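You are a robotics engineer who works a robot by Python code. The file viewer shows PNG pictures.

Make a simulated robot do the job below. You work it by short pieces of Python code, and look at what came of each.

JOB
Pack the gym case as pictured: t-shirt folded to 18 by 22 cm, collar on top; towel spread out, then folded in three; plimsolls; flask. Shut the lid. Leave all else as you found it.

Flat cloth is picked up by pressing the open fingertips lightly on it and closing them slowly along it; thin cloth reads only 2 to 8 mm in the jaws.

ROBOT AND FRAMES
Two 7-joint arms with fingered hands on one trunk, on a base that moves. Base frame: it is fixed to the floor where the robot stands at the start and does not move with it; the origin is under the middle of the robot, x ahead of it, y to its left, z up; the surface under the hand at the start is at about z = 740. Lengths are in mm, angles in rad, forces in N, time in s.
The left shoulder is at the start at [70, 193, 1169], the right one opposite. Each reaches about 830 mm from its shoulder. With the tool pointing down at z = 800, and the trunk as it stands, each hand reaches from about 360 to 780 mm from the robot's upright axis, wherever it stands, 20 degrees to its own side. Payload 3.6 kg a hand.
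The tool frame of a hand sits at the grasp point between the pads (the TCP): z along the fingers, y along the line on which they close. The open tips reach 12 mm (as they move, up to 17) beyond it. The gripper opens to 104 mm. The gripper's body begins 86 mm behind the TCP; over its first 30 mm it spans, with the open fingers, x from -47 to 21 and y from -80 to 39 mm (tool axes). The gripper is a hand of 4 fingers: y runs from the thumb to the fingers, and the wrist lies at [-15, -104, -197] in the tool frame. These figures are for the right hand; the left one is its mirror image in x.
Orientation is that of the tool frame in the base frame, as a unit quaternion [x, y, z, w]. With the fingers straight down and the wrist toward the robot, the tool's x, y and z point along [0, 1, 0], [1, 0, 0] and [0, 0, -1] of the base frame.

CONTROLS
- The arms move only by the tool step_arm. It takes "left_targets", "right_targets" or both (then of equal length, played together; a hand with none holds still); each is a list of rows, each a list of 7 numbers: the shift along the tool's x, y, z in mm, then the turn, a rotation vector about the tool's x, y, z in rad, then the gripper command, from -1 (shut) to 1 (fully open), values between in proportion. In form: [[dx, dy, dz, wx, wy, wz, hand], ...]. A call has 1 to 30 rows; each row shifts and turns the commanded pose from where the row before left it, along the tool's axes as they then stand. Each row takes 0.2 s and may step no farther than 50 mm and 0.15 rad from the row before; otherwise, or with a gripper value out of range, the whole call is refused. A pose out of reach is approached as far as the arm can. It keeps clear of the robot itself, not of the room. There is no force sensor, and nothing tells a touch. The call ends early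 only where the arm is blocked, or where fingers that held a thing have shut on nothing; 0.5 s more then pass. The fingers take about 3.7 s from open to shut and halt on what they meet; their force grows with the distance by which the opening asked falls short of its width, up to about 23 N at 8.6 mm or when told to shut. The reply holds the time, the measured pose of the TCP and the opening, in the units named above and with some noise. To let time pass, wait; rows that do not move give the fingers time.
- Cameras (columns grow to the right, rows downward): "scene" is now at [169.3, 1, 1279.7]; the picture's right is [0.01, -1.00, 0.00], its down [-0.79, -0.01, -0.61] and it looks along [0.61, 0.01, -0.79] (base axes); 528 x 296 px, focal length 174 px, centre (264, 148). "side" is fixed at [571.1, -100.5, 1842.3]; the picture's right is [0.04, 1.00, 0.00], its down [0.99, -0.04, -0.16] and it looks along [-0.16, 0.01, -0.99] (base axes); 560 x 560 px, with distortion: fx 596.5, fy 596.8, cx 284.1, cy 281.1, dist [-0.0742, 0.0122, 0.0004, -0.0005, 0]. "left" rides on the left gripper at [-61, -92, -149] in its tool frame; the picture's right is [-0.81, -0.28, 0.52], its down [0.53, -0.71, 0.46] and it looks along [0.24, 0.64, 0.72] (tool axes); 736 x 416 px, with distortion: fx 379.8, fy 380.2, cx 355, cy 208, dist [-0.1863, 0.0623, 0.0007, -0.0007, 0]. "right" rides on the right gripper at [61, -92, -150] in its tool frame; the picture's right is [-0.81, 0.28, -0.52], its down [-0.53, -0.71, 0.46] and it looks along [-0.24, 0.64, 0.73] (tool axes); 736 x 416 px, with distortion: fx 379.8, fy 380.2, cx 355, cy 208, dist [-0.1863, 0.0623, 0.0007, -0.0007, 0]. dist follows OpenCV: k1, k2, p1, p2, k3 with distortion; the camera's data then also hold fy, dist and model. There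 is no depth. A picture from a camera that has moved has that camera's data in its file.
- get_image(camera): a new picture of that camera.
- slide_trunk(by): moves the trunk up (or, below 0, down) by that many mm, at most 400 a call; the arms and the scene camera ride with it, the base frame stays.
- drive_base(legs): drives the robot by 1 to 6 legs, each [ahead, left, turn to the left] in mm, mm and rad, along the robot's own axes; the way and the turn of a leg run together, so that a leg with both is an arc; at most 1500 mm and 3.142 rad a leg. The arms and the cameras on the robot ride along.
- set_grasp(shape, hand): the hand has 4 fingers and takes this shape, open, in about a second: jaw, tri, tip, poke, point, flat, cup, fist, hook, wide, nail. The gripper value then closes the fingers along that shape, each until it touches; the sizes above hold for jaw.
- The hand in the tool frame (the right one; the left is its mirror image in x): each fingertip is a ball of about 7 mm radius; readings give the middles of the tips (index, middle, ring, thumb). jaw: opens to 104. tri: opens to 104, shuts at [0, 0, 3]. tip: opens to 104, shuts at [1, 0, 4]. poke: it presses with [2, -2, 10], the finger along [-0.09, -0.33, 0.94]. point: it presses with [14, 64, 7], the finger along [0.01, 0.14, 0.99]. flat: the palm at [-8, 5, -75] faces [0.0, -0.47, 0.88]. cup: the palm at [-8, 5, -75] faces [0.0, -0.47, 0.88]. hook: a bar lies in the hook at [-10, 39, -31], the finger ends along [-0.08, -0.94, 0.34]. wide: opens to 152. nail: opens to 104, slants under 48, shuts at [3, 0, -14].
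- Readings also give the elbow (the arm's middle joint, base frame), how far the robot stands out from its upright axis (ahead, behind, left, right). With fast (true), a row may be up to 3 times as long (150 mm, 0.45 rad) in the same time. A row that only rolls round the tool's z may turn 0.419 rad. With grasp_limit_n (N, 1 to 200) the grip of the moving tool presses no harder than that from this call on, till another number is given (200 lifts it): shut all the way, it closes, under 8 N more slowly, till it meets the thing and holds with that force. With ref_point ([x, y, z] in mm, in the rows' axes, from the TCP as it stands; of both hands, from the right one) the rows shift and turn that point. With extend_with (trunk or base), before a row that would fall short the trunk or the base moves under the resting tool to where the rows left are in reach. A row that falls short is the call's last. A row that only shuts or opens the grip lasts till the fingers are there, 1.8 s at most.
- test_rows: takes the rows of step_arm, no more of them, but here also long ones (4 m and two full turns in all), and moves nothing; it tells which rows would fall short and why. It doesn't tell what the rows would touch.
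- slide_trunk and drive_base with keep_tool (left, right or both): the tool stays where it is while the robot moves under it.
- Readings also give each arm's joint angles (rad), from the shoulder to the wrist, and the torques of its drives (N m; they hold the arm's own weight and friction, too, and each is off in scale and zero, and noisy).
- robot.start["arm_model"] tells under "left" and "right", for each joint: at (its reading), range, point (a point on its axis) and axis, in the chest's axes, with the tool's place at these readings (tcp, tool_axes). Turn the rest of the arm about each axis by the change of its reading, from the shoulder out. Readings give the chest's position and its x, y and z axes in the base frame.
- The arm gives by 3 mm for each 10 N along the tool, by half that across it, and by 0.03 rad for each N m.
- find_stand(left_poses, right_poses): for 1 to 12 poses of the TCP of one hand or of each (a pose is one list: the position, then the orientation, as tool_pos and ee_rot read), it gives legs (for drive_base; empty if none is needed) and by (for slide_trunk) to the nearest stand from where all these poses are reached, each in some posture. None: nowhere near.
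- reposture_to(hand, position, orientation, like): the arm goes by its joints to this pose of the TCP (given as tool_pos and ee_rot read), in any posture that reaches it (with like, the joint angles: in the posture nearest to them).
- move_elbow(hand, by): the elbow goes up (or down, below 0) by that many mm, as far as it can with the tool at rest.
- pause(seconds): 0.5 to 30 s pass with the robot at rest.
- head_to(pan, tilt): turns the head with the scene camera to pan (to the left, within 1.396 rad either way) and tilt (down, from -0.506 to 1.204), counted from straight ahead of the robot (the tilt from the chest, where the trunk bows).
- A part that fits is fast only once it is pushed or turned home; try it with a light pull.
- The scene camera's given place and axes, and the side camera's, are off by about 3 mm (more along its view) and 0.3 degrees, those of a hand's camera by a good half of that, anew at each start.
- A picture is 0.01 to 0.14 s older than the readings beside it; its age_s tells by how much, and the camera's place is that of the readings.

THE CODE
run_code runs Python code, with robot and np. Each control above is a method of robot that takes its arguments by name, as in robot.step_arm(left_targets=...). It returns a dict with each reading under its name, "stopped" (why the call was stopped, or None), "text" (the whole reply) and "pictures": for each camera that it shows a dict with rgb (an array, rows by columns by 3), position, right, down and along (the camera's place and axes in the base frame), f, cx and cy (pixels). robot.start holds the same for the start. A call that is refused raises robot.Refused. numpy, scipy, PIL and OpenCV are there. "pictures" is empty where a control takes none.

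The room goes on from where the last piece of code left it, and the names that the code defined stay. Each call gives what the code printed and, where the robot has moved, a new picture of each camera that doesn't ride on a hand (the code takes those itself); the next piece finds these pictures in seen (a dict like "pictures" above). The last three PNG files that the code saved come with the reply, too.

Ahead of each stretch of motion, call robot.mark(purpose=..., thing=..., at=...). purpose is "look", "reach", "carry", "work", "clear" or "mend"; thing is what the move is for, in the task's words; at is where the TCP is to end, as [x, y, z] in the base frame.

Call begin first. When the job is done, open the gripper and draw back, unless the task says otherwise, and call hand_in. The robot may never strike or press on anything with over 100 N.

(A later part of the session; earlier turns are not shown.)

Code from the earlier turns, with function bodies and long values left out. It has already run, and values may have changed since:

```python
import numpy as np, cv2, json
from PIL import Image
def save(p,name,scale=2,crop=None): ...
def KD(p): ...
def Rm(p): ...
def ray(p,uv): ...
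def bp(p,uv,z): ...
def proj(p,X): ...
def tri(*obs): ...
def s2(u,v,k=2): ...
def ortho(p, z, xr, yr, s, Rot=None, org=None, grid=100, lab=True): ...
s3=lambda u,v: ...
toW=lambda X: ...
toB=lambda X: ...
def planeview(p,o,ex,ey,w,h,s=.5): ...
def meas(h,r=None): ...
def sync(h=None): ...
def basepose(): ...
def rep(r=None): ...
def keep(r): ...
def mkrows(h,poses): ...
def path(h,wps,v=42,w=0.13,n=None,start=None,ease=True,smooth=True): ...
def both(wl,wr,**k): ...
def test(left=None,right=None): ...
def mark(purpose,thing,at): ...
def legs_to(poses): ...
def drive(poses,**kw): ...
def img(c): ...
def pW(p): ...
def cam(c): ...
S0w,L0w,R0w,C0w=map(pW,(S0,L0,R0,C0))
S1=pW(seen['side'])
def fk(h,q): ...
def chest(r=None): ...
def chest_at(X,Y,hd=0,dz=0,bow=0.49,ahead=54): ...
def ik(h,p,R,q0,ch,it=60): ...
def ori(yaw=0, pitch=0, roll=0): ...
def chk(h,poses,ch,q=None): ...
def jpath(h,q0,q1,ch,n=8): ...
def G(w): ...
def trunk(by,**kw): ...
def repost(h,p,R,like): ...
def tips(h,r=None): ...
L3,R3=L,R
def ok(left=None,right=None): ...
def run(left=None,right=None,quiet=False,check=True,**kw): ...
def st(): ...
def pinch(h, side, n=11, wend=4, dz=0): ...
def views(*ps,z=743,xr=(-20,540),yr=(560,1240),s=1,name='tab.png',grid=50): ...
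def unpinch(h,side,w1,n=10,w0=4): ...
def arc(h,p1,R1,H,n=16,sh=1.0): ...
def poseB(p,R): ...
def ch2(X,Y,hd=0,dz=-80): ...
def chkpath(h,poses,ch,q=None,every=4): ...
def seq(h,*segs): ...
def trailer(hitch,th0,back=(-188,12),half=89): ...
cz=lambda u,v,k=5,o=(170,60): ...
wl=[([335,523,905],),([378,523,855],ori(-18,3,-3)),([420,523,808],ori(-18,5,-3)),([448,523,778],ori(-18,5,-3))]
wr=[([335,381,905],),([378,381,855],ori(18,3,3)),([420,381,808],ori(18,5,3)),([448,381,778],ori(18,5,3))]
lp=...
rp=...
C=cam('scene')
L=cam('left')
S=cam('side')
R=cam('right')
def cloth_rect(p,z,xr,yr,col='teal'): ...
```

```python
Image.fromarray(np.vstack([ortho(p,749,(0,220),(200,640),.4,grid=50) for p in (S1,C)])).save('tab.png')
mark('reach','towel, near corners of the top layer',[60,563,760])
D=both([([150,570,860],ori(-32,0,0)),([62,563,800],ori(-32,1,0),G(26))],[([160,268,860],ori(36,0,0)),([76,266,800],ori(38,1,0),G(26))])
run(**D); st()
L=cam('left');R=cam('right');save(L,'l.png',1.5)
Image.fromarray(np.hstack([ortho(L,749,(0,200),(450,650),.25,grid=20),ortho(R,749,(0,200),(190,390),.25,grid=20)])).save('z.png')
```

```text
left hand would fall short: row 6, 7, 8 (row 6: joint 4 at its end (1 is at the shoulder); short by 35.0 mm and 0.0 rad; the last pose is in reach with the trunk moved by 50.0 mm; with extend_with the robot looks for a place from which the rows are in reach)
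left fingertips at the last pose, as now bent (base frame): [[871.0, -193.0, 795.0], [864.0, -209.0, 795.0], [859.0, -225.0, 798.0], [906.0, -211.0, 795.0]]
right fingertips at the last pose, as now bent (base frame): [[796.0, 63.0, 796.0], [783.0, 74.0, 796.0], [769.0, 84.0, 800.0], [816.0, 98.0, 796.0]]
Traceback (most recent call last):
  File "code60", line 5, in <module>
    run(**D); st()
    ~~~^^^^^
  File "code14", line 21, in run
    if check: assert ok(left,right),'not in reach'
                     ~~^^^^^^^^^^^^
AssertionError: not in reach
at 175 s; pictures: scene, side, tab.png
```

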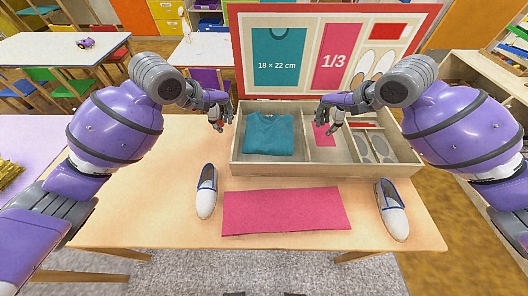

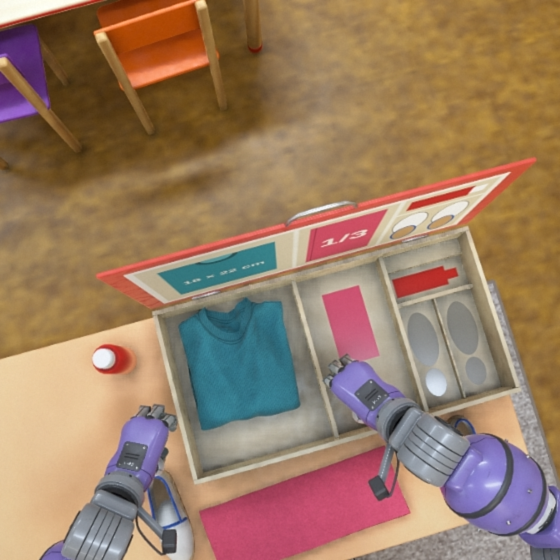

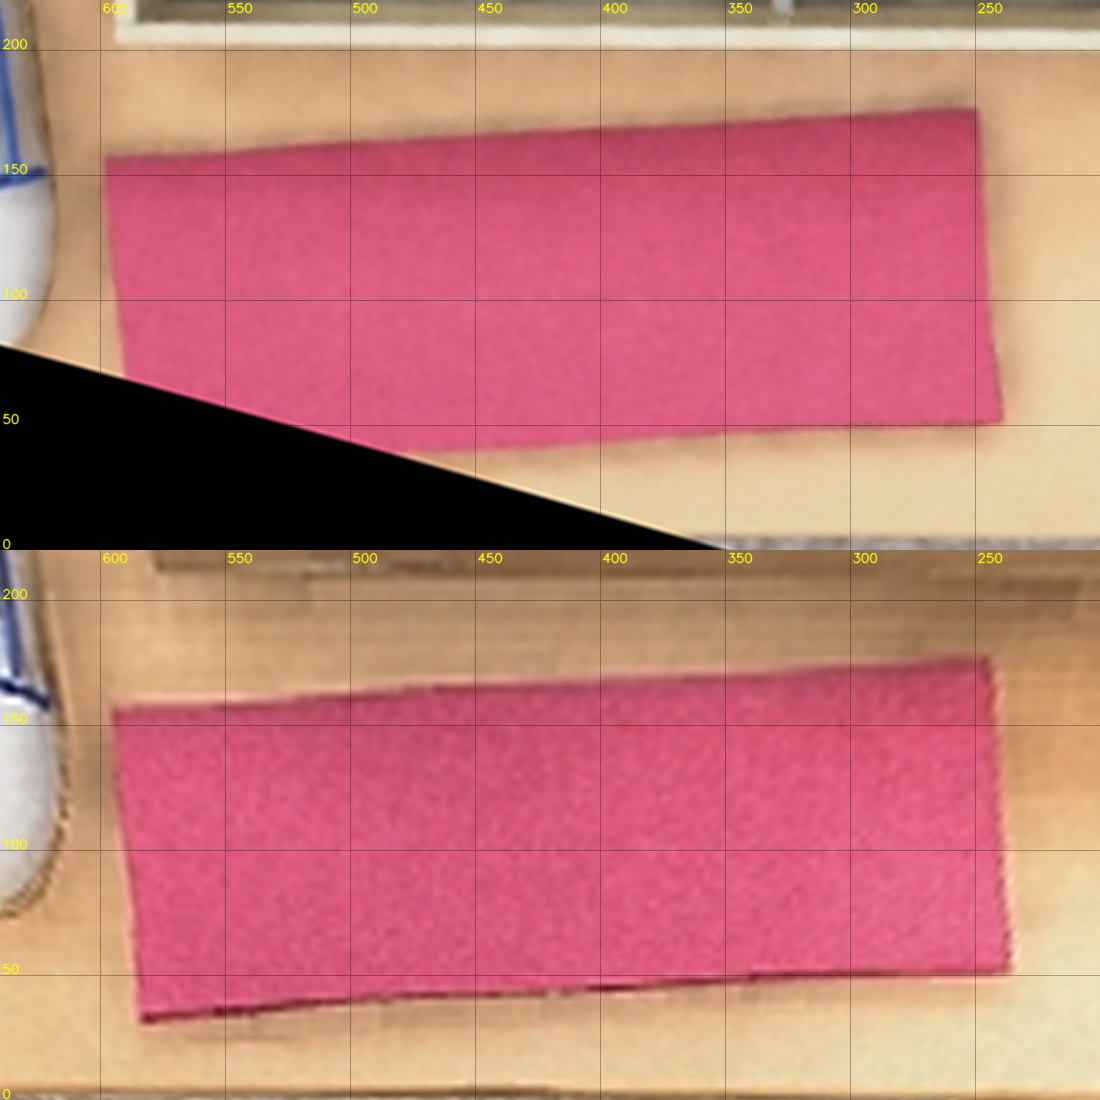

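```python
drive([(-312,425,0)])
D=both([([110,563,845],ori(-32,0,0)),([58,563,790],ori(-32,1,0),G(26))],[([120,262,845],ori(36,0,0)),([74,262,790],ori(38,1,0),G(26))])
run(**D); st()
L=cam('left');R=cam('right');save(L,'l.png',1.5);save(R,'r.png',1.5)
Image.fromarray(np.hstack([ortho(L,749,(0,200),(450,650),.25,grid=20),ortho(R,749,(0,200),(190,390),.25,grid=20)])).save('z.png')
```

```text
base -314.5 425.4 -0.06 None
t 178.0 stopped: None
left [ 57.5 562.9 789.9] cmd-meas [0.5 0.1 0.1] rot err 0.002 w 24.8 elbow [-207.4  854.   945. ]
right [ 73.8 262.5 789.5] cmd-meas [ 0.2 -0.5  0.5] rot err 0.002 w 25.9 elbow [-191.3  -34.3  987. ]
left tips [[-5.2, 20.3, 3.9], [11.1, 20.4, 4.4], [28.2, 20.4, 1.1], [0.1, -21.0, 2.8]] 
  W [[72.0, 547.7, 786.3], [80.7, 561.5, 785.8], [89.8, 576.0, 789.1], [39.8, 574.1, 786.8]] tau [6.04, 6.38, 5.36, 3.37, -0.37, 0.35, 0.06]
right tips [[5.7, 19.9, 3.7], [-10.9, 19.5, 4.8], [-29.0, 21.0, -0.2], [0.4, -21.4, 3.1]] 
  W [[86.1, 279.3, 786.2], [96.0, 266.0, 785.0], [108.2, 252.6, 790.0], [56.7, 249.7, 786.0]] tau [7.2, 7.26, 4.46, 4.11, -0.14, 0.59, 0.05]
at 178 s; pictures: scene, side, l.png, r.png, z.png
```

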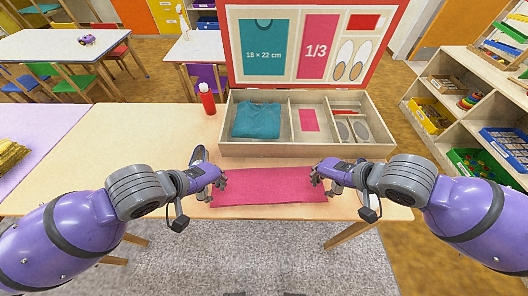

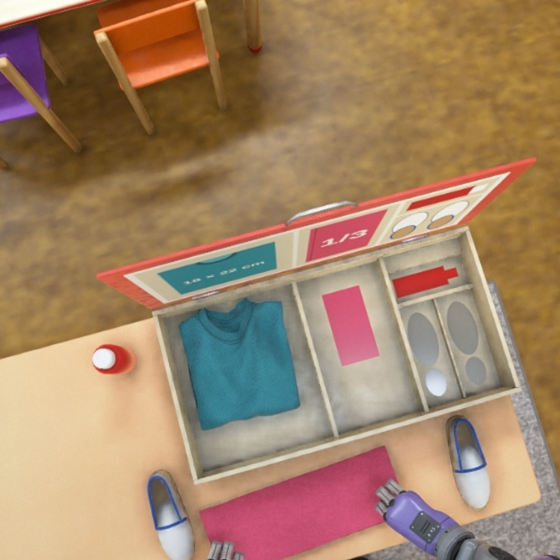

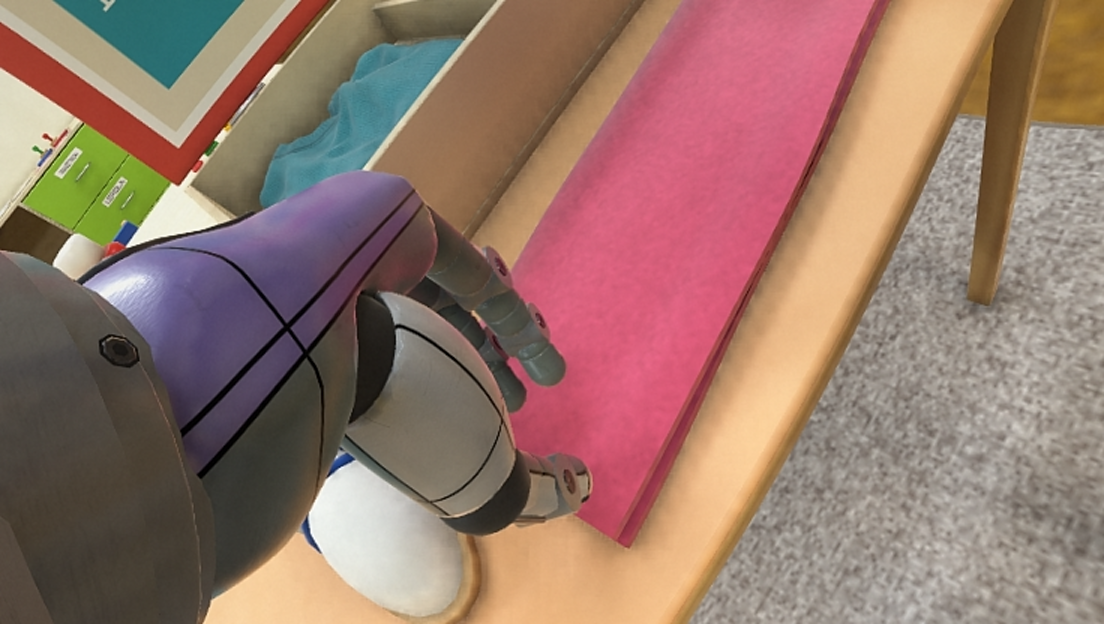

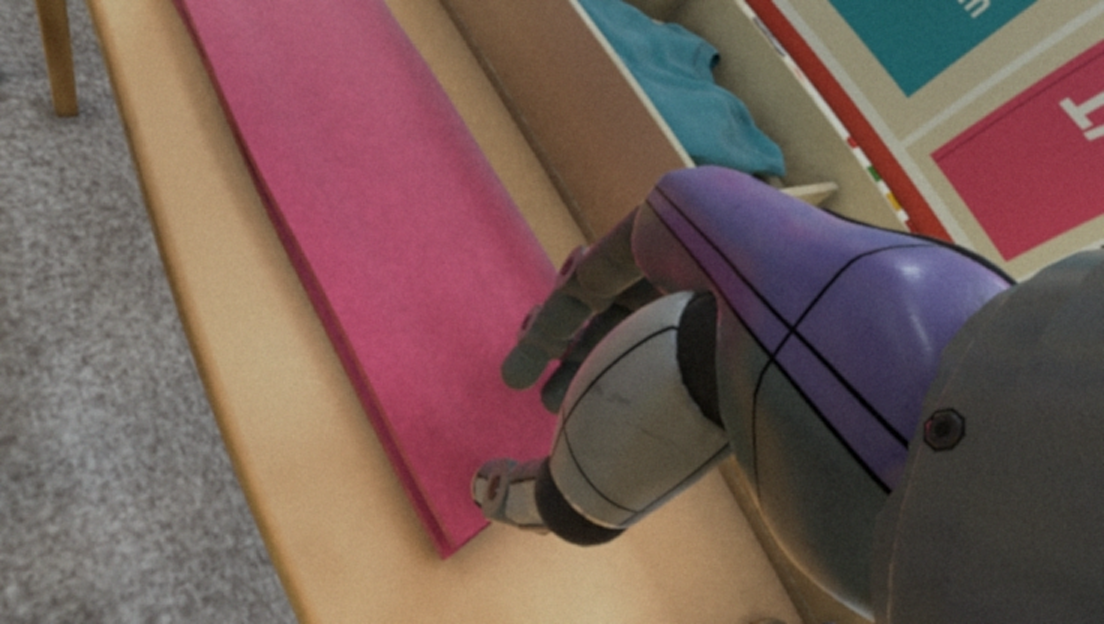

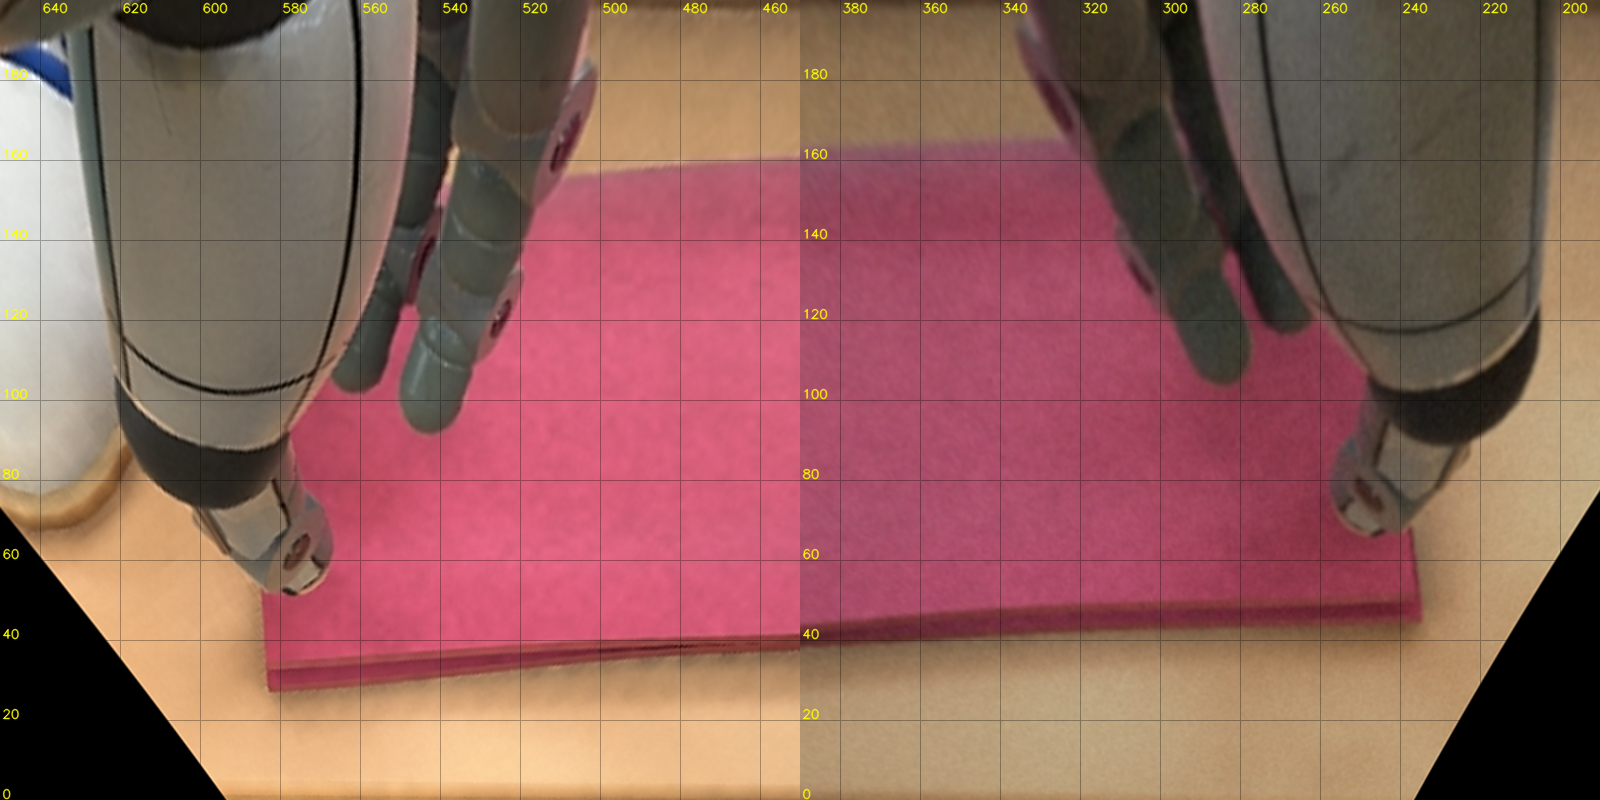

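```python
print(tri((L,s2(617,536,1.5)),(L3,cz(781,470,6,(560,0))))); print(tri((R,s2(449,546,1.5)),(S1,proj(S1,[51.5,239.5,749])[0]),(L0w,s2(668,321,1.5))))
run(**both([([60,562,762],)],[([76,261,762],)],v=10),quiet=True); st()
run(**both([([60,562,758.5],)],[([76,261,758.5],)],v=3),quiet=True); st()
L=cam('left');R=cam('right');save(L,'l.png',4,(280,180,500,416));save(R,'r.png',4,(240,180,460,416))
```

```text
(array([ 33.1, 582.2, 747.6]), [array([0.8, 1. ]), array([-0.5, -0.3])])
(array([ 51.5, 237.4, 742. ]), [array([-1.8,  0.4]), array([ 0.3, -1.3]), array([-0.1, -1. ])])
left tips [[-5.2, 20.3, 3.9], [11.4, 19.2, 4.0], [28.2, 20.4, 1.1], [0.1, -21.0, 2.8]] 
  W [[74.7, 546.7, 757.7], [82.6, 561.4, 757.5], [92.5, 575.0, 760.4], [42.5, 573.2, 758.2]] tau [5.49, 6.14, 5.61, 3.68, -0.52, 0.48, 0.05]
right tips [[5.7, 19.9, 3.7], [-10.9, 19.5, 4.8], [-29.0, 21.0, -0.2], [0.4, -21.4, 3.1]] 
  W [[88.4, 278.0, 759.0], [98.3, 264.7, 757.9], [110.6, 251.3, 762.9], [59.1, 248.4, 758.9]] tau [6.33, 7.71, 4.21, 3.89, 0.02, 0.75, -0.02]
left tips [[-5.2, 20.3, 3.9], [11.5, 20.3, 3.6], [28.2, 20.4, 1.1], [0.1, -21.0, 2.8]] 
  W [[74.7, 546.8, 755.4], [83.6, 560.9, 755.7], [92.5, 575.0, 758.2], [42.5, 573.2, 755.9]] tau [4.13, 6.34, 4.89, 2.8, -0.47, 0.29, 0.01]
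right tips [[5.7, 19.9, 3.7], [-10.9, 19.5, 4.8], [-29.0, 21.0, -0.2], [0.4, -21.4, 3.1]] 
  W [[88.5, 277.9, 755.8], [98.4, 264.6, 754.7], [110.7, 251.2, 759.7], [59.2, 248.3, 755.7]] tau [6.33, 7.5, 4.25, 3.91, -0.1, 0.49, -0.02]
at 180 s; pictures: scene, side, l.png, r.png
```

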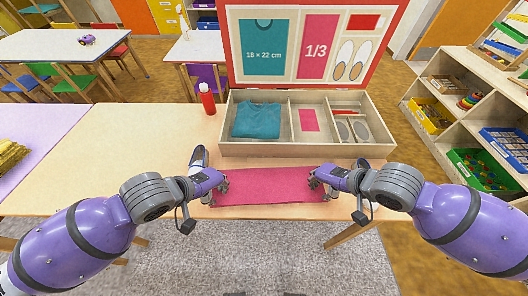

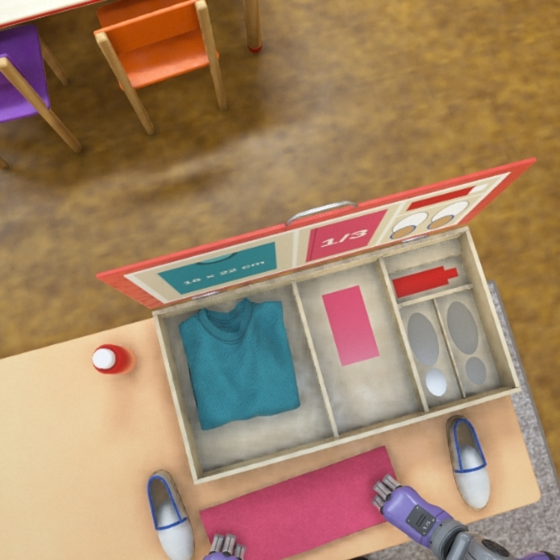

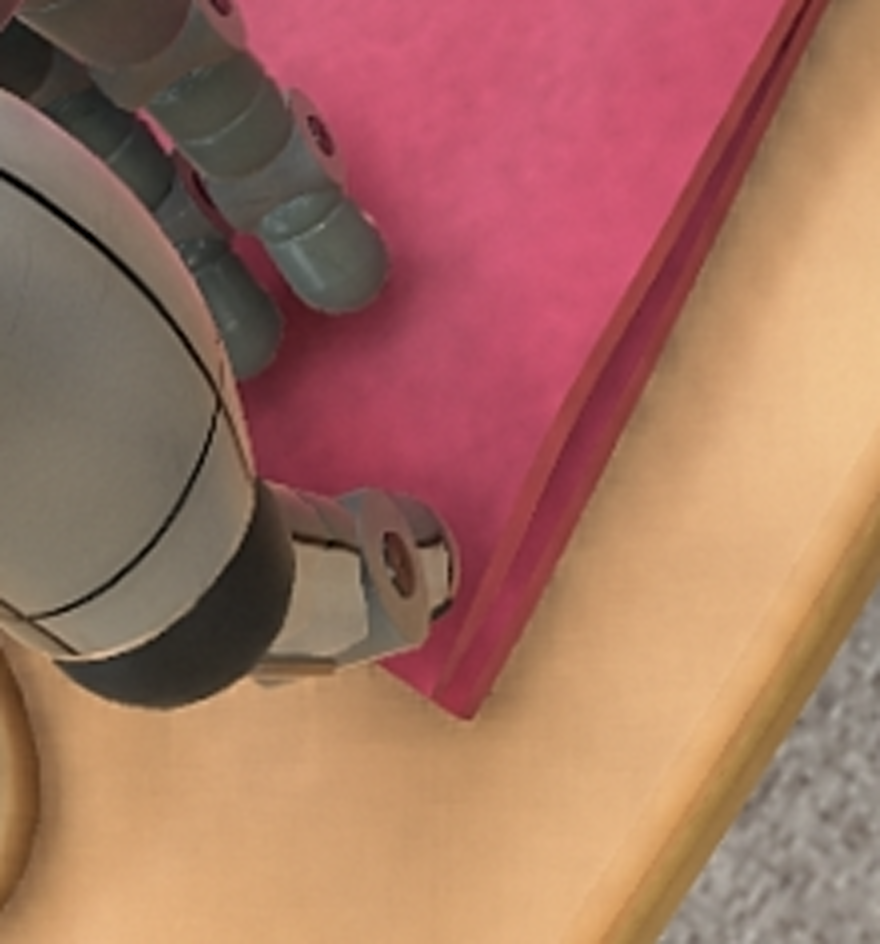

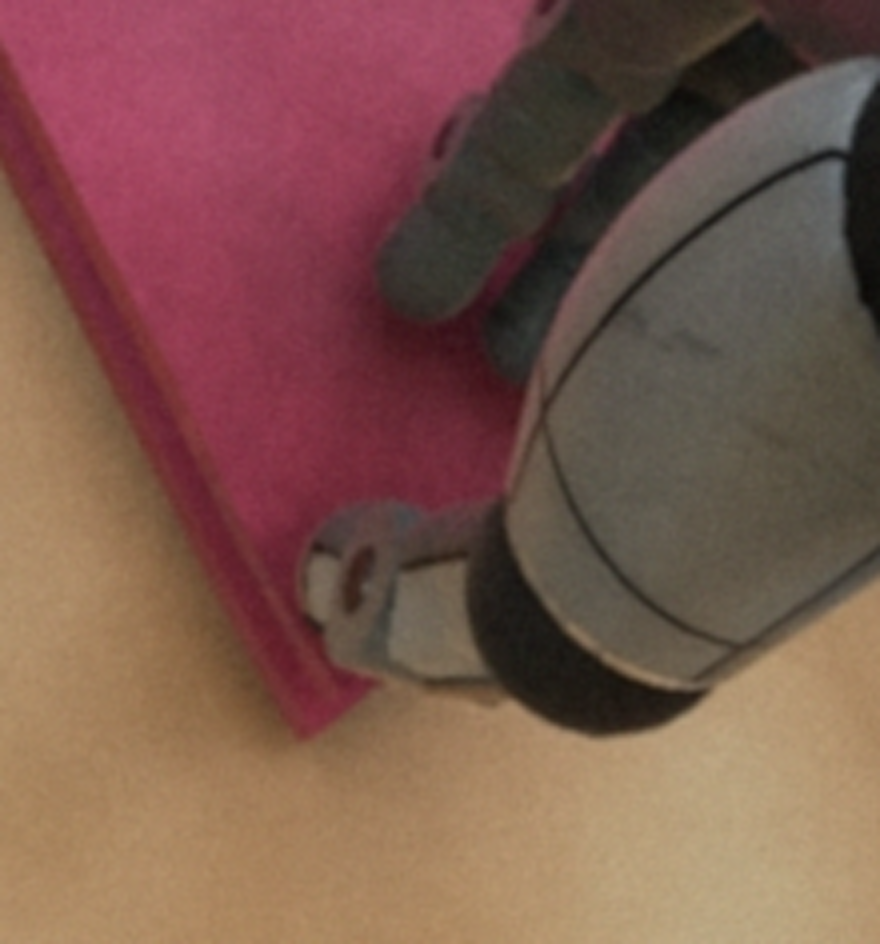

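```python
mark('work','towel: pinch the top layer and spread it out',[165,415,1030])
run(**both([([60,562,758.8],)],[([76,261,757],)],n=2),quiet=True); st()
run(left=pinch('left',1,n=9),right=pinch('right',1,n=9)); st()
L=cam('left');R=cam('right');save(L,'l.png',4,(280,180,500,416));save(R,'r.png',4,(240,180,460,416))
```

```text
Traceback (most recent call last):
  File "code63", line 3, in <module>
    run(**both([([60,562,758.8],)],[([76,261,757],)],n=2),quiet=True); st()
          ~~~~^^^^^^^^^^^^^^^^^^^^^^^^^^^^^^^^^^^^^^^^^^^
  File "code5", line 49, in both
    return dict(left=path('left',wl,n=n,**k),right=path('right',wr,n=n,**k))
                     ~~~~^^^^^^^^^^^^^^^^^^^
TypeError: path() got multiple values for keyword argument 'n'
at 180 s; pictures: none, as the robot has not moved
```

```python
def both(wl,wr,n=None,**k):
    n=n or max(len(path('left',wl,**k)),len(path('right',wr,**k)))
    return dict(left=path('left',wl,n=n,**k),right=path('right',wr,n=n,**k))
run(**both([([60,562,758.8],)],[([76,261,757],)],n=2),quiet=True); st()
run(left=pinch('left',1,n=9),right=pinch('right',1,n=9)); st()
L=cam('left');R=cam('right');save(L,'l.png',4,(280,180,500,416));save(R,'r.png',4,(240,180,460,416))
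```

```text
left tips [[-5.2, 20.3, 3.9], [11.5, 20.3, 3.6], [28.2, 20.4, 1.1], [0.1, -21.0, 2.8]] 
  W [[74.7, 546.7, 755.4], [83.6, 560.8, 755.7], [92.5, 574.9, 758.2], [42.5, 573.1, 755.9]] tau [4.43, 6.55, 4.36, 3.02, -0.39, 0.3, 0.0]
right tips [[5.7, 19.9, 3.7], [-10.9, 19.5, 4.8], [-29.0, 21.0, -0.2], [0.4, -21.4, 3.1]] 
  W [[88.3, 277.8, 754.9], [98.2, 264.5, 753.8], [110.4, 251.1, 758.8], [59.0, 248.2, 754.9]] tau [5.67, 6.88, 3.83, 3.47, -0.11, 0.47, -0.03]
t 184.3 stopped: None
left [ 69.  556.1 759.7] cmd-meas [ 0.3  0.1 -0.9] rot err 0.002 w 0.0 elbow [-206.5  840.4  929. ]
right [ 84.9 267.8 757.7] cmd-meas [-0.2 -0.  -0.7] rot err 0.003 w 6.5 elbow [-189.   -20.4  966. ]
left tips [[-6.6, 5.1, 5.1], [11.2, 1.6, 5.7], [27.7, -0.2, 0.7], [0.9, -3.9, 3.8]] 
  W [[69.9, 547.7, 754.7], [76.4, 564.7, 754.0], [83.6, 579.6, 759.0], [66.2, 558.9, 755.8]] tau [5.2, 5.97, 4.5, 2.42, -0.36, 0.15, -0.06]
right tips [[5.8, 10.2, 4.1], [-10.9, 10.8, 3.3], [-28.3, 5.2, 0.1], [2.0, -3.4, 0.8]] 
  W [[89.4, 278.7, 753.7], [100.1, 265.9, 754.6], [106.4, 248.7, 757.7], [81.0, 267.3, 756.8]] tau [6.26, 7.18, 3.77, 3.32, 0.0, 0.45, 0.0]
at 185 s; pictures: scene, side, l.png, r.png
```

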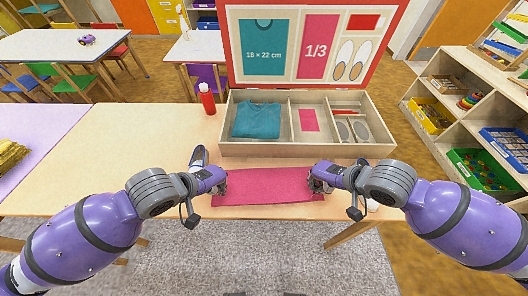

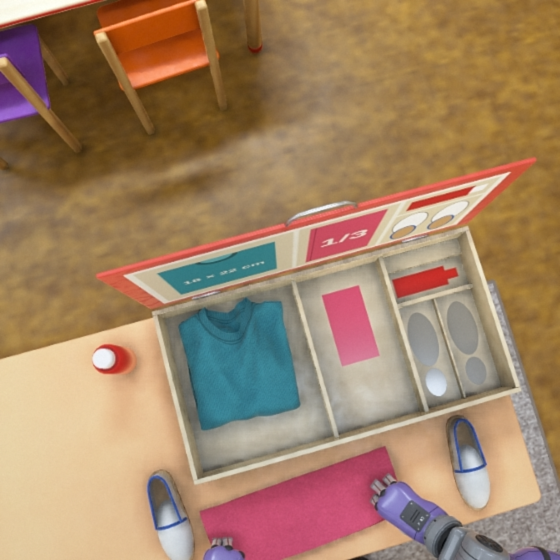

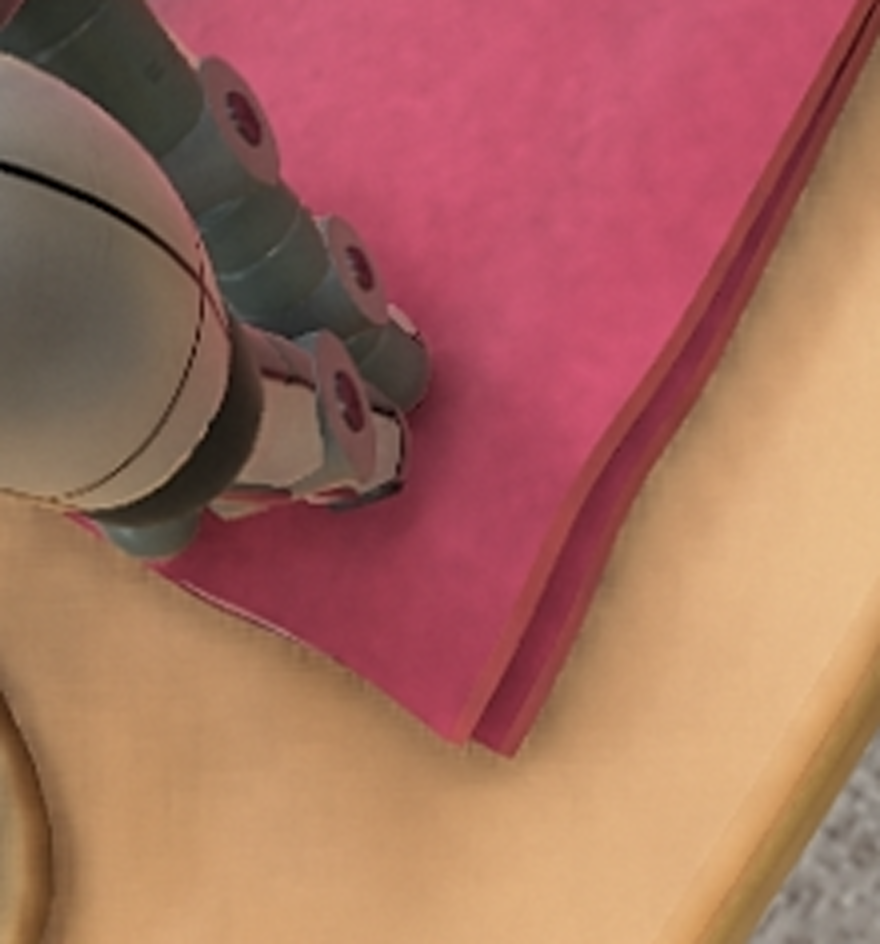

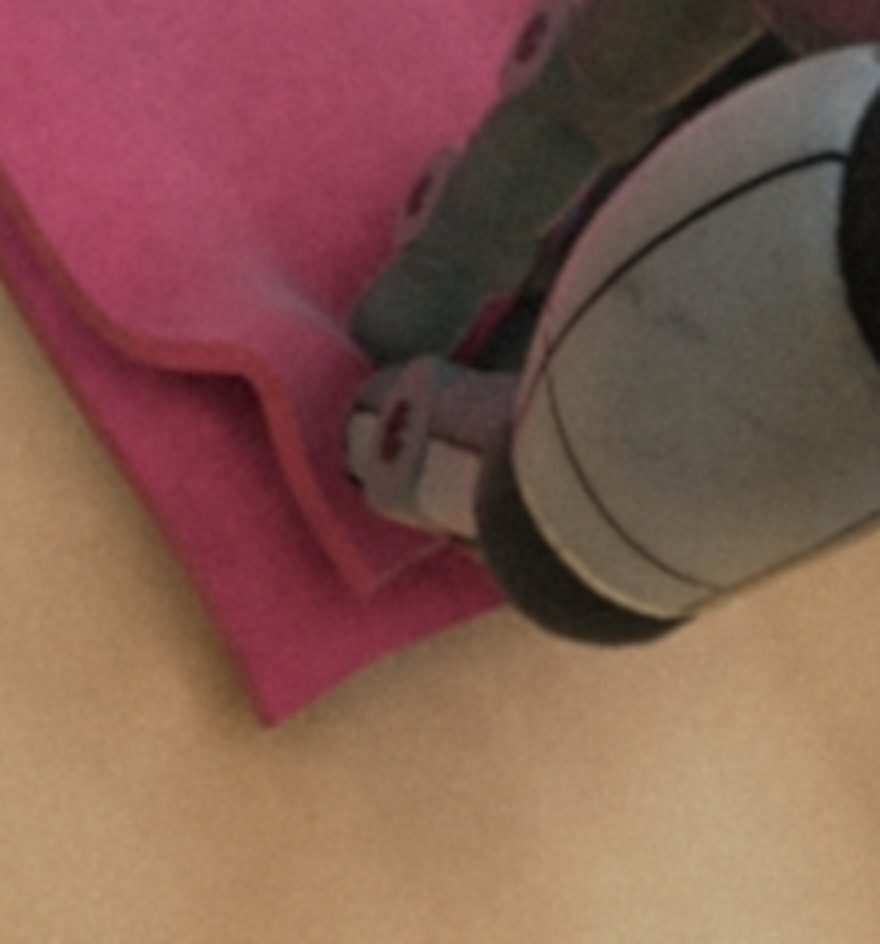

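```python
mark('mend','towel: left pinch missed, pinch again',[69,556,757])
lp=seq('left',([([67,557,765],None,G(4)),([60,562,765],ori(-32,2.5,0),G(27))],dict(n=6,ease=False)),([([60,562,757.2],)],dict(n=3)))
run(left=lp,quiet=True); st()
run(left=pinch('left',1,n=9)); st()
L=cam('left');save(L,'l.png',4,(280,180,500,416))
```

```text
left tips [[-6.4, 20.3, 3.6], [11.9, 20.9, 2.9], [27.7, 20.8, -0.2], [-0.1, -22.1, 2.8]] 
  W [[73.6, 545.5, 755.7], [83.8, 560.7, 756.4], [92.0, 574.3, 759.5], [41.0, 573.3, 754.6]] tau [3.74, 6.35, 3.55, 2.19, -0.42, 0.32, -0.05]
right tips [[5.8, 10.2, 4.1], [-10.9, 10.8, 3.3], [-28.3, 5.2, 0.1], [2.0, -3.4, 0.8]] 
  W [[89.3, 278.8, 753.6], [100.0, 266.0, 754.5], [106.3, 248.8, 757.6], [80.9, 267.4, 756.7]] tau [6.15, 6.53, 3.82, 3.62, 0.04, 0.48, 0.02]
t 190.0 stopped: None
left [ 69.5 555.  758.1] cmd-meas [ 0.3  0.9 -0.9] rot err 0.003 w 0.0 elbow [-212.6  840.9  929. ]
right [ 84.9 267.8 757.6] cmd-meas [-0.2 -0.  -0.6] rot err 0.003 w 6.5 elbow [-189.   -20.4  966. ]
left tips [[-5.7, 9.2, 5.1], [11.1, 5.0, 3.0], [28.4, 1.5, 1.1], [-0.1, -1.3, 1.8]] 
  W [[74.5, 545.2, 753.4], [79.7, 561.7, 755.3], [85.8, 578.3, 757.0], [68.4, 555.6, 756.2]] tau [4.12, 6.94, 3.77, 2.5, -0.28, 0.0, 0.02]
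right tips [[5.8, 10.2, 4.1], [-10.9, 10.8, 3.3], [-28.3, 5.2, 0.1], [2.0, -3.4, 0.8]] 
  W [[89.4, 278.7, 753.6], [100.1, 265.9, 754.5], [106.4, 248.7, 757.6], [81.0, 267.3, 756.7]] tau [6.31, 6.59, 3.91, 3.59, 0.01, 0.42, 0.04]
at 190 s; pictures: scene, side, l.png
```

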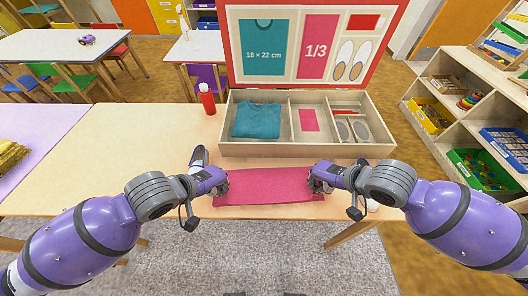

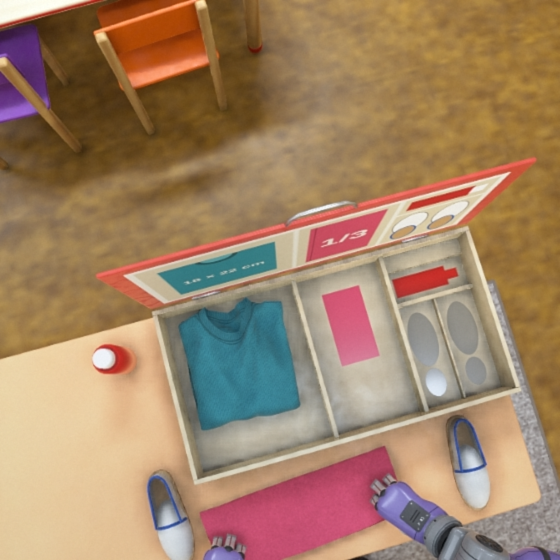

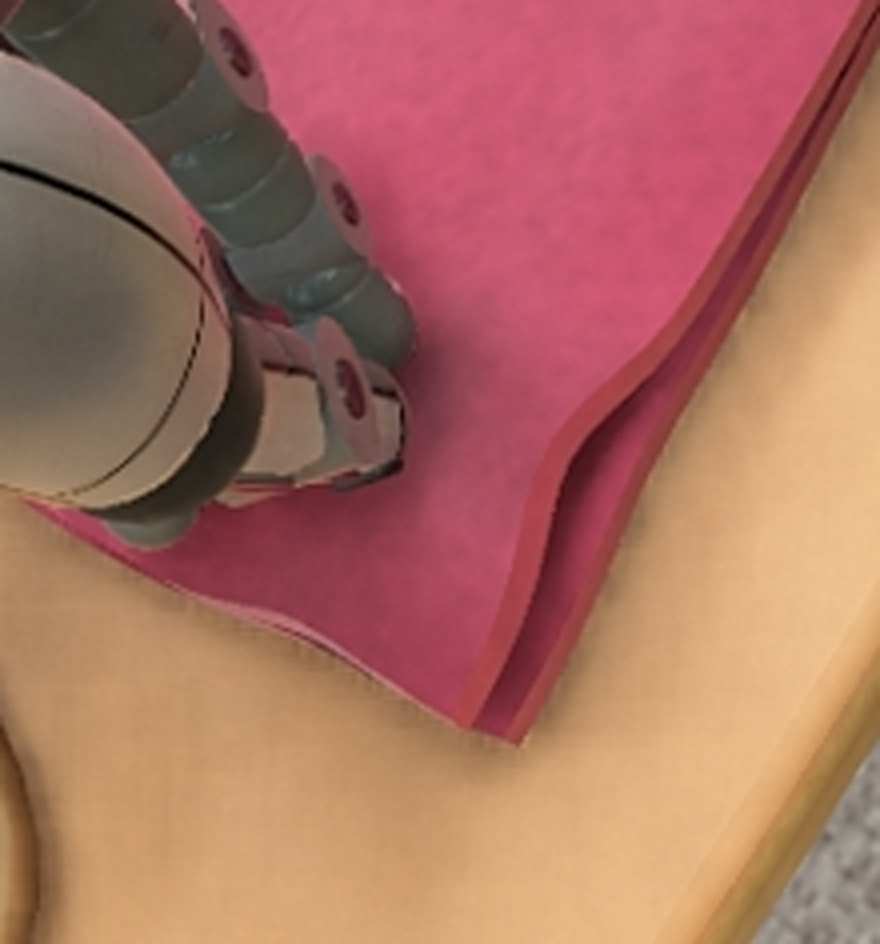

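```python
c=bp(L,cz(470,722,4,(280,180)),748);print(c)
R_=ori(-35,0.5,0); th_=np.array([c[0]+6,c[1]-8]); tcp=th_+23*R_[:2,1]
lp=seq('left',([([tcp[0]+6,tcp[1]-4,767],None,G(4)),([tcp[0],tcp[1],767],R_,G(31))],dict(n=7,ease=False)),([([tcp[0],tcp[1],755.3],)],dict(n=3)))
run(left=lp,quiet=True); st()
run(left=pinch('left',1,n=10)); st()
L=cam('left');save(L,'l.png',4,(280,180,500,416))
```

```text
[ 35.6 575.  748. ]
left tips [[-5.0, 21.8, 4.6], [11.4, 22.5, 4.4], [27.5, 22.9, 0.1], [0.0, -24.2, 3.5]] 
  W [[75.2, 536.7, 753.1], [85.1, 549.7, 753.3], [94.6, 562.7, 757.6], [40.3, 567.0, 753.6]] tau [4.64, 6.49, 3.85, 2.12, -0.22, 0.06, 0.07]
right tips [[5.8, 10.2, 4.1], [-10.9, 10.8, 3.3], [-28.3, 5.2, 0.1], [2.0, -3.4, 0.8]] 
  W [[89.3, 278.8, 753.7], [100.0, 266.0, 754.5], [106.3, 248.8, 757.6], [80.9, 267.4, 756.7]] tau [5.96, 6.45, 3.66, 3.73, 0.07, 0.47, 0.07]
t 196.1 stopped: None
left [ 71.  545.1 757.3] cmd-meas [ 0.5  1.  -2. ] rot err 0.007 w 0.0 elbow [-199.7  834.7  924. ]
right [ 84.8 267.9 757.7] cmd-meas [-0.1 -0.1 -0.7] rot err 0.001 w 6.5 elbow [-189.   -20.4  966. ]
left tips [[-6.4, 5.0, 5.3], [11.0, 1.7, 2.9], [28.2, -0.2, -0.2], [0.7, 1.8, 1.9]] 
  W [[71.5, 536.9, 752.1], [78.7, 553.1, 754.4], [87.0, 568.3, 757.4], [72.9, 544.6, 755.4]] tau [4.36, 6.36, 3.48, 1.91, -0.34, -0.18, 0.01]
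right tips [[5.8, 10.2, 4.1], [-10.9, 10.8, 3.3], [-28.3, 5.2, 0.1], [2.0, -3.4, 0.8]] 
  W [[89.3, 278.8, 753.8], [100.0, 266.0, 754.6], [106.3, 248.8, 757.7], [80.9, 267.4, 756.8]] tau [6.3, 6.92, 3.95, 3.63, 0.01, 0.42, 0.01]
at 197 s; pictures: scene, side, l.png
```

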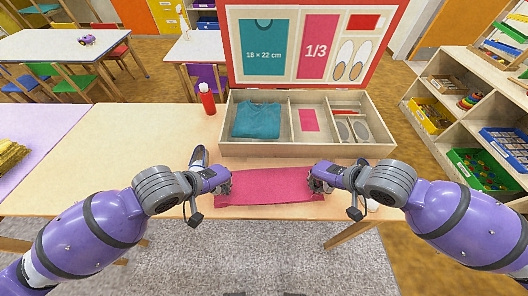

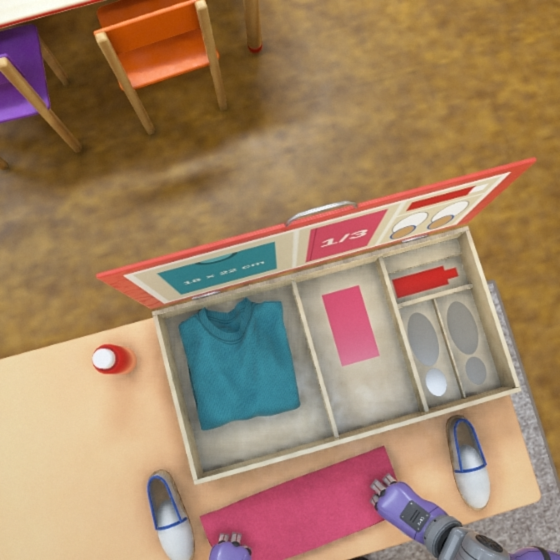

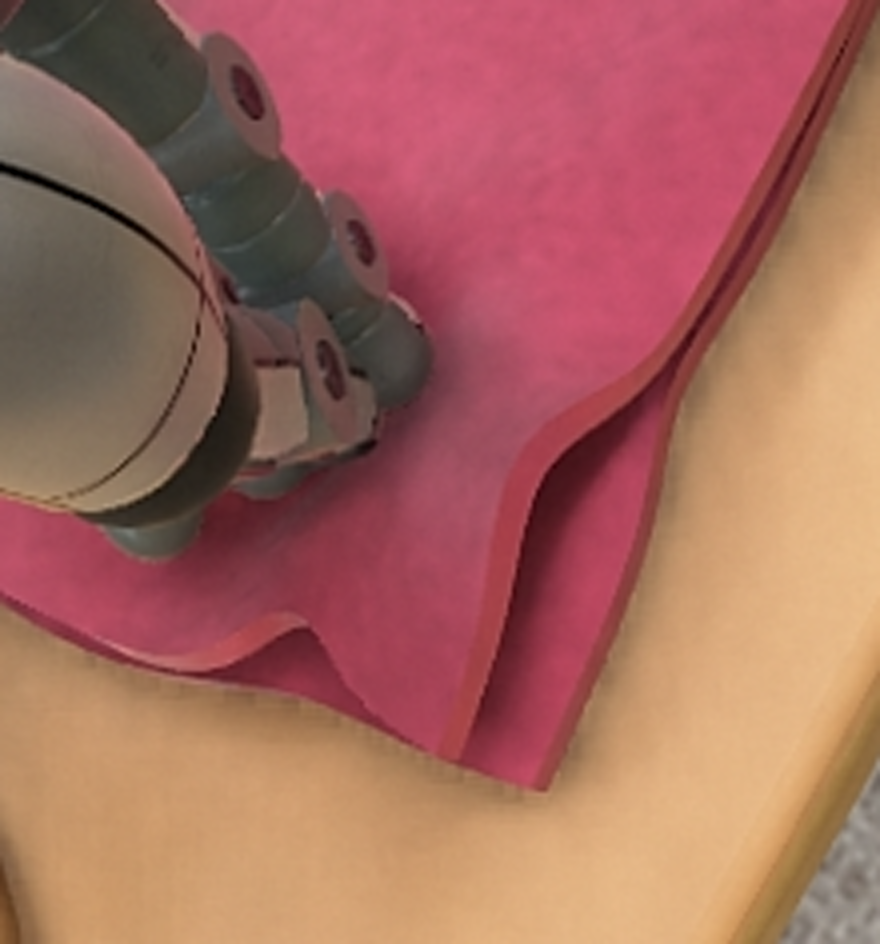

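```python
R_=ori(-22,1.5,0)
lp=path('left',[([70,546,772],None,G(8)),([74,548,774],R_,G(52))],n=10,ease=False)
run(left=lp); st()
L=cam('left');save(L,'l.png',2)
Image.fromarray(ortho(L,748,(0,200),(440,640),.25,grid=20)).save('z.png')
```

```text
t 201.2 stopped: None
left [ 72.9 547.4 773.8] cmd-meas [1.1 0.6 0.2] rot err 0.004 w 49.0 elbow [-207.3  815.9  906. ]
right [ 84.8 268.  757.7] cmd-meas [-0.1 -0.2 -0.7] rot err 0.003 w 6.5 elbow [-189.   -20.4  966. ]
left tips [[-5.7, 33.4, 3.7], [11.4, 32.5, 4.2], [27.9, 33.1, -0.6], [0.2, -34.0, 2.6]] 
  W [[101.9, 529.7, 770.9], [107.4, 545.9, 770.4], [114.0, 561.0, 775.2], [41.5, 560.2, 770.4]] tau [5.41, 5.81, 4.2, 3.5, -0.56, 0.38, -0.01]
right tips [[5.8, 10.2, 4.1], [-10.9, 10.8, 3.3], [-28.3, 5.2, 0.1], [2.0, -3.4, 0.8]] 
  W [[89.3, 278.9, 753.7], [100.1, 266.1, 754.6], [106.3, 248.9, 757.7], [80.9, 267.5, 756.8]] tau [6.48, 6.76, 3.61, 3.63, 0.01, 0.5, 0.03]
at 201 s; pictures: scene, side, l.png, z.png
```

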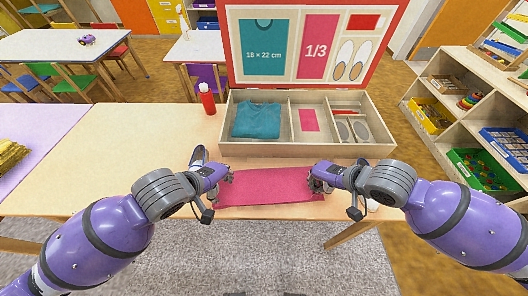

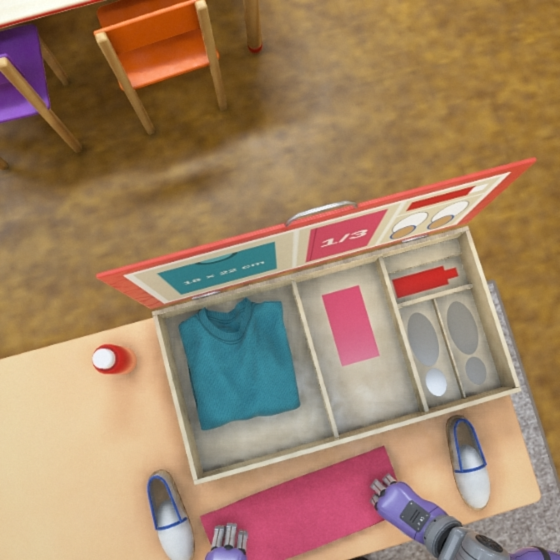

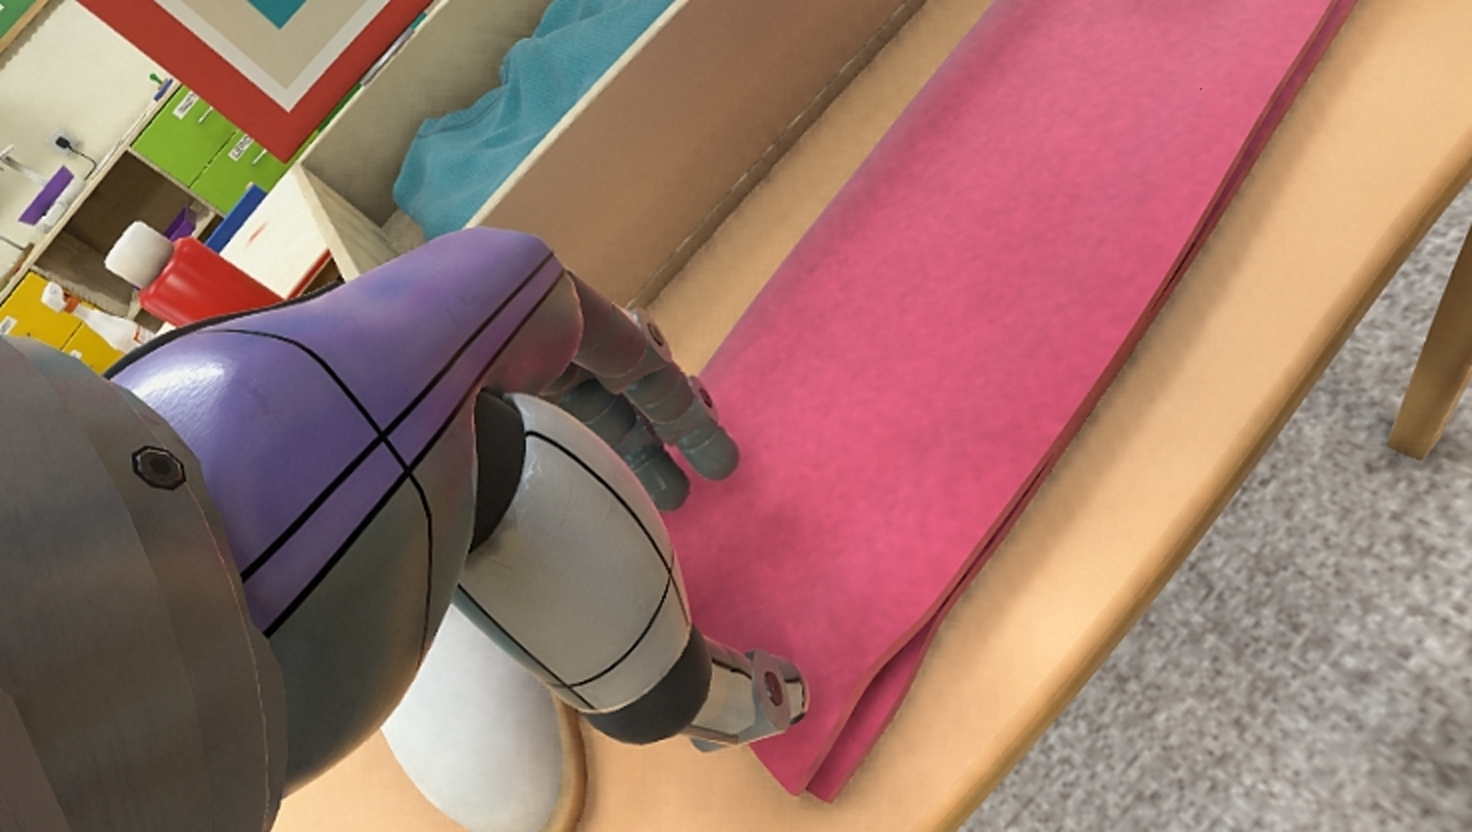

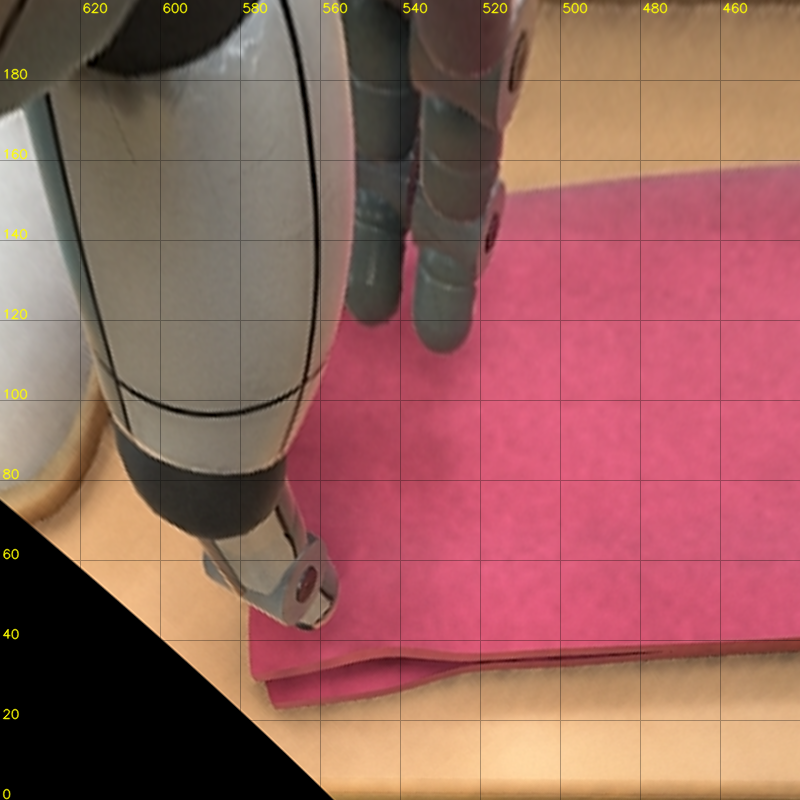

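```python
run(left=path('left',[([75,550,754.8],)],n=4),quiet=True); st()
run(left=pinch('left',0,n=14,dz=-1)); st()
L=cam('left');save(L,'l.png',4,(280,180,500,416))
```

```text
left tips [[-5.7, 33.4, 3.7], [11.4, 32.5, 4.2], [27.9, 33.1, -0.6], [0.2, -34.0, 2.6]] 
  W [[103.2, 531.3, 754.7], [108.7, 547.5, 754.2], [115.3, 562.7, 759.0], [42.9, 562.0, 754.0]] tau [2.93, 6.41, 3.87, 1.62, -0.43, -0.05, -0.02]
right tips [[5.8, 10.2, 4.1], [-10.9, 10.8, 3.3], [-28.3, 5.2, 0.1], [2.0, -3.4, 0.8]] 
  W [[89.3, 278.7, 753.7], [100.0, 265.9, 754.5], [106.3, 248.7, 757.6], [80.9, 267.3, 756.7]] tau [6.5, 6.77, 4.27, 3.77, 0.05, 0.39, -0.02]
t 207.6 stopped: None
left [ 75.4 549.  756.3] cmd-meas [-0.4  1.  -2.5] rot err 0.008 w 10.8 elbow [-214.5  815.6  905. ]
right [ 84.7 268.1 757.7] cmd-meas [-0.1 -0.4 -0.7] rot err 0.001 w 5.8 elbow [-189.   -20.4  966. ]
left tips [[-5.9, 12.9, 3.4], [10.6, 13.9, 2.5], [28.4, 11.2, 0.6], [-0.7, -5.2, 1.2]] 
  W [[85.3, 538.6, 753.3], [92.4, 553.6, 754.3], [96.4, 571.1, 756.2], [70.4, 550.2, 754.9]] tau [2.45, 6.56, 2.58, 1.42, 0.0, -0.27, 0.07]
right tips [[5.8, 10.2, 4.1], [-11.7, 9.6, 4.2], [-28.3, 5.2, 0.1], [2.0, -3.4, 0.8]] 
  W [[89.3, 279.0, 753.8], [99.6, 264.9, 753.7], [106.2, 249.0, 757.7], [80.8, 267.6, 756.8]] tau [6.33, 7.4, 4.26, 3.37, -0.09, 0.29, -0.03]
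at 208 s; pictures: scene, side, l.png
```

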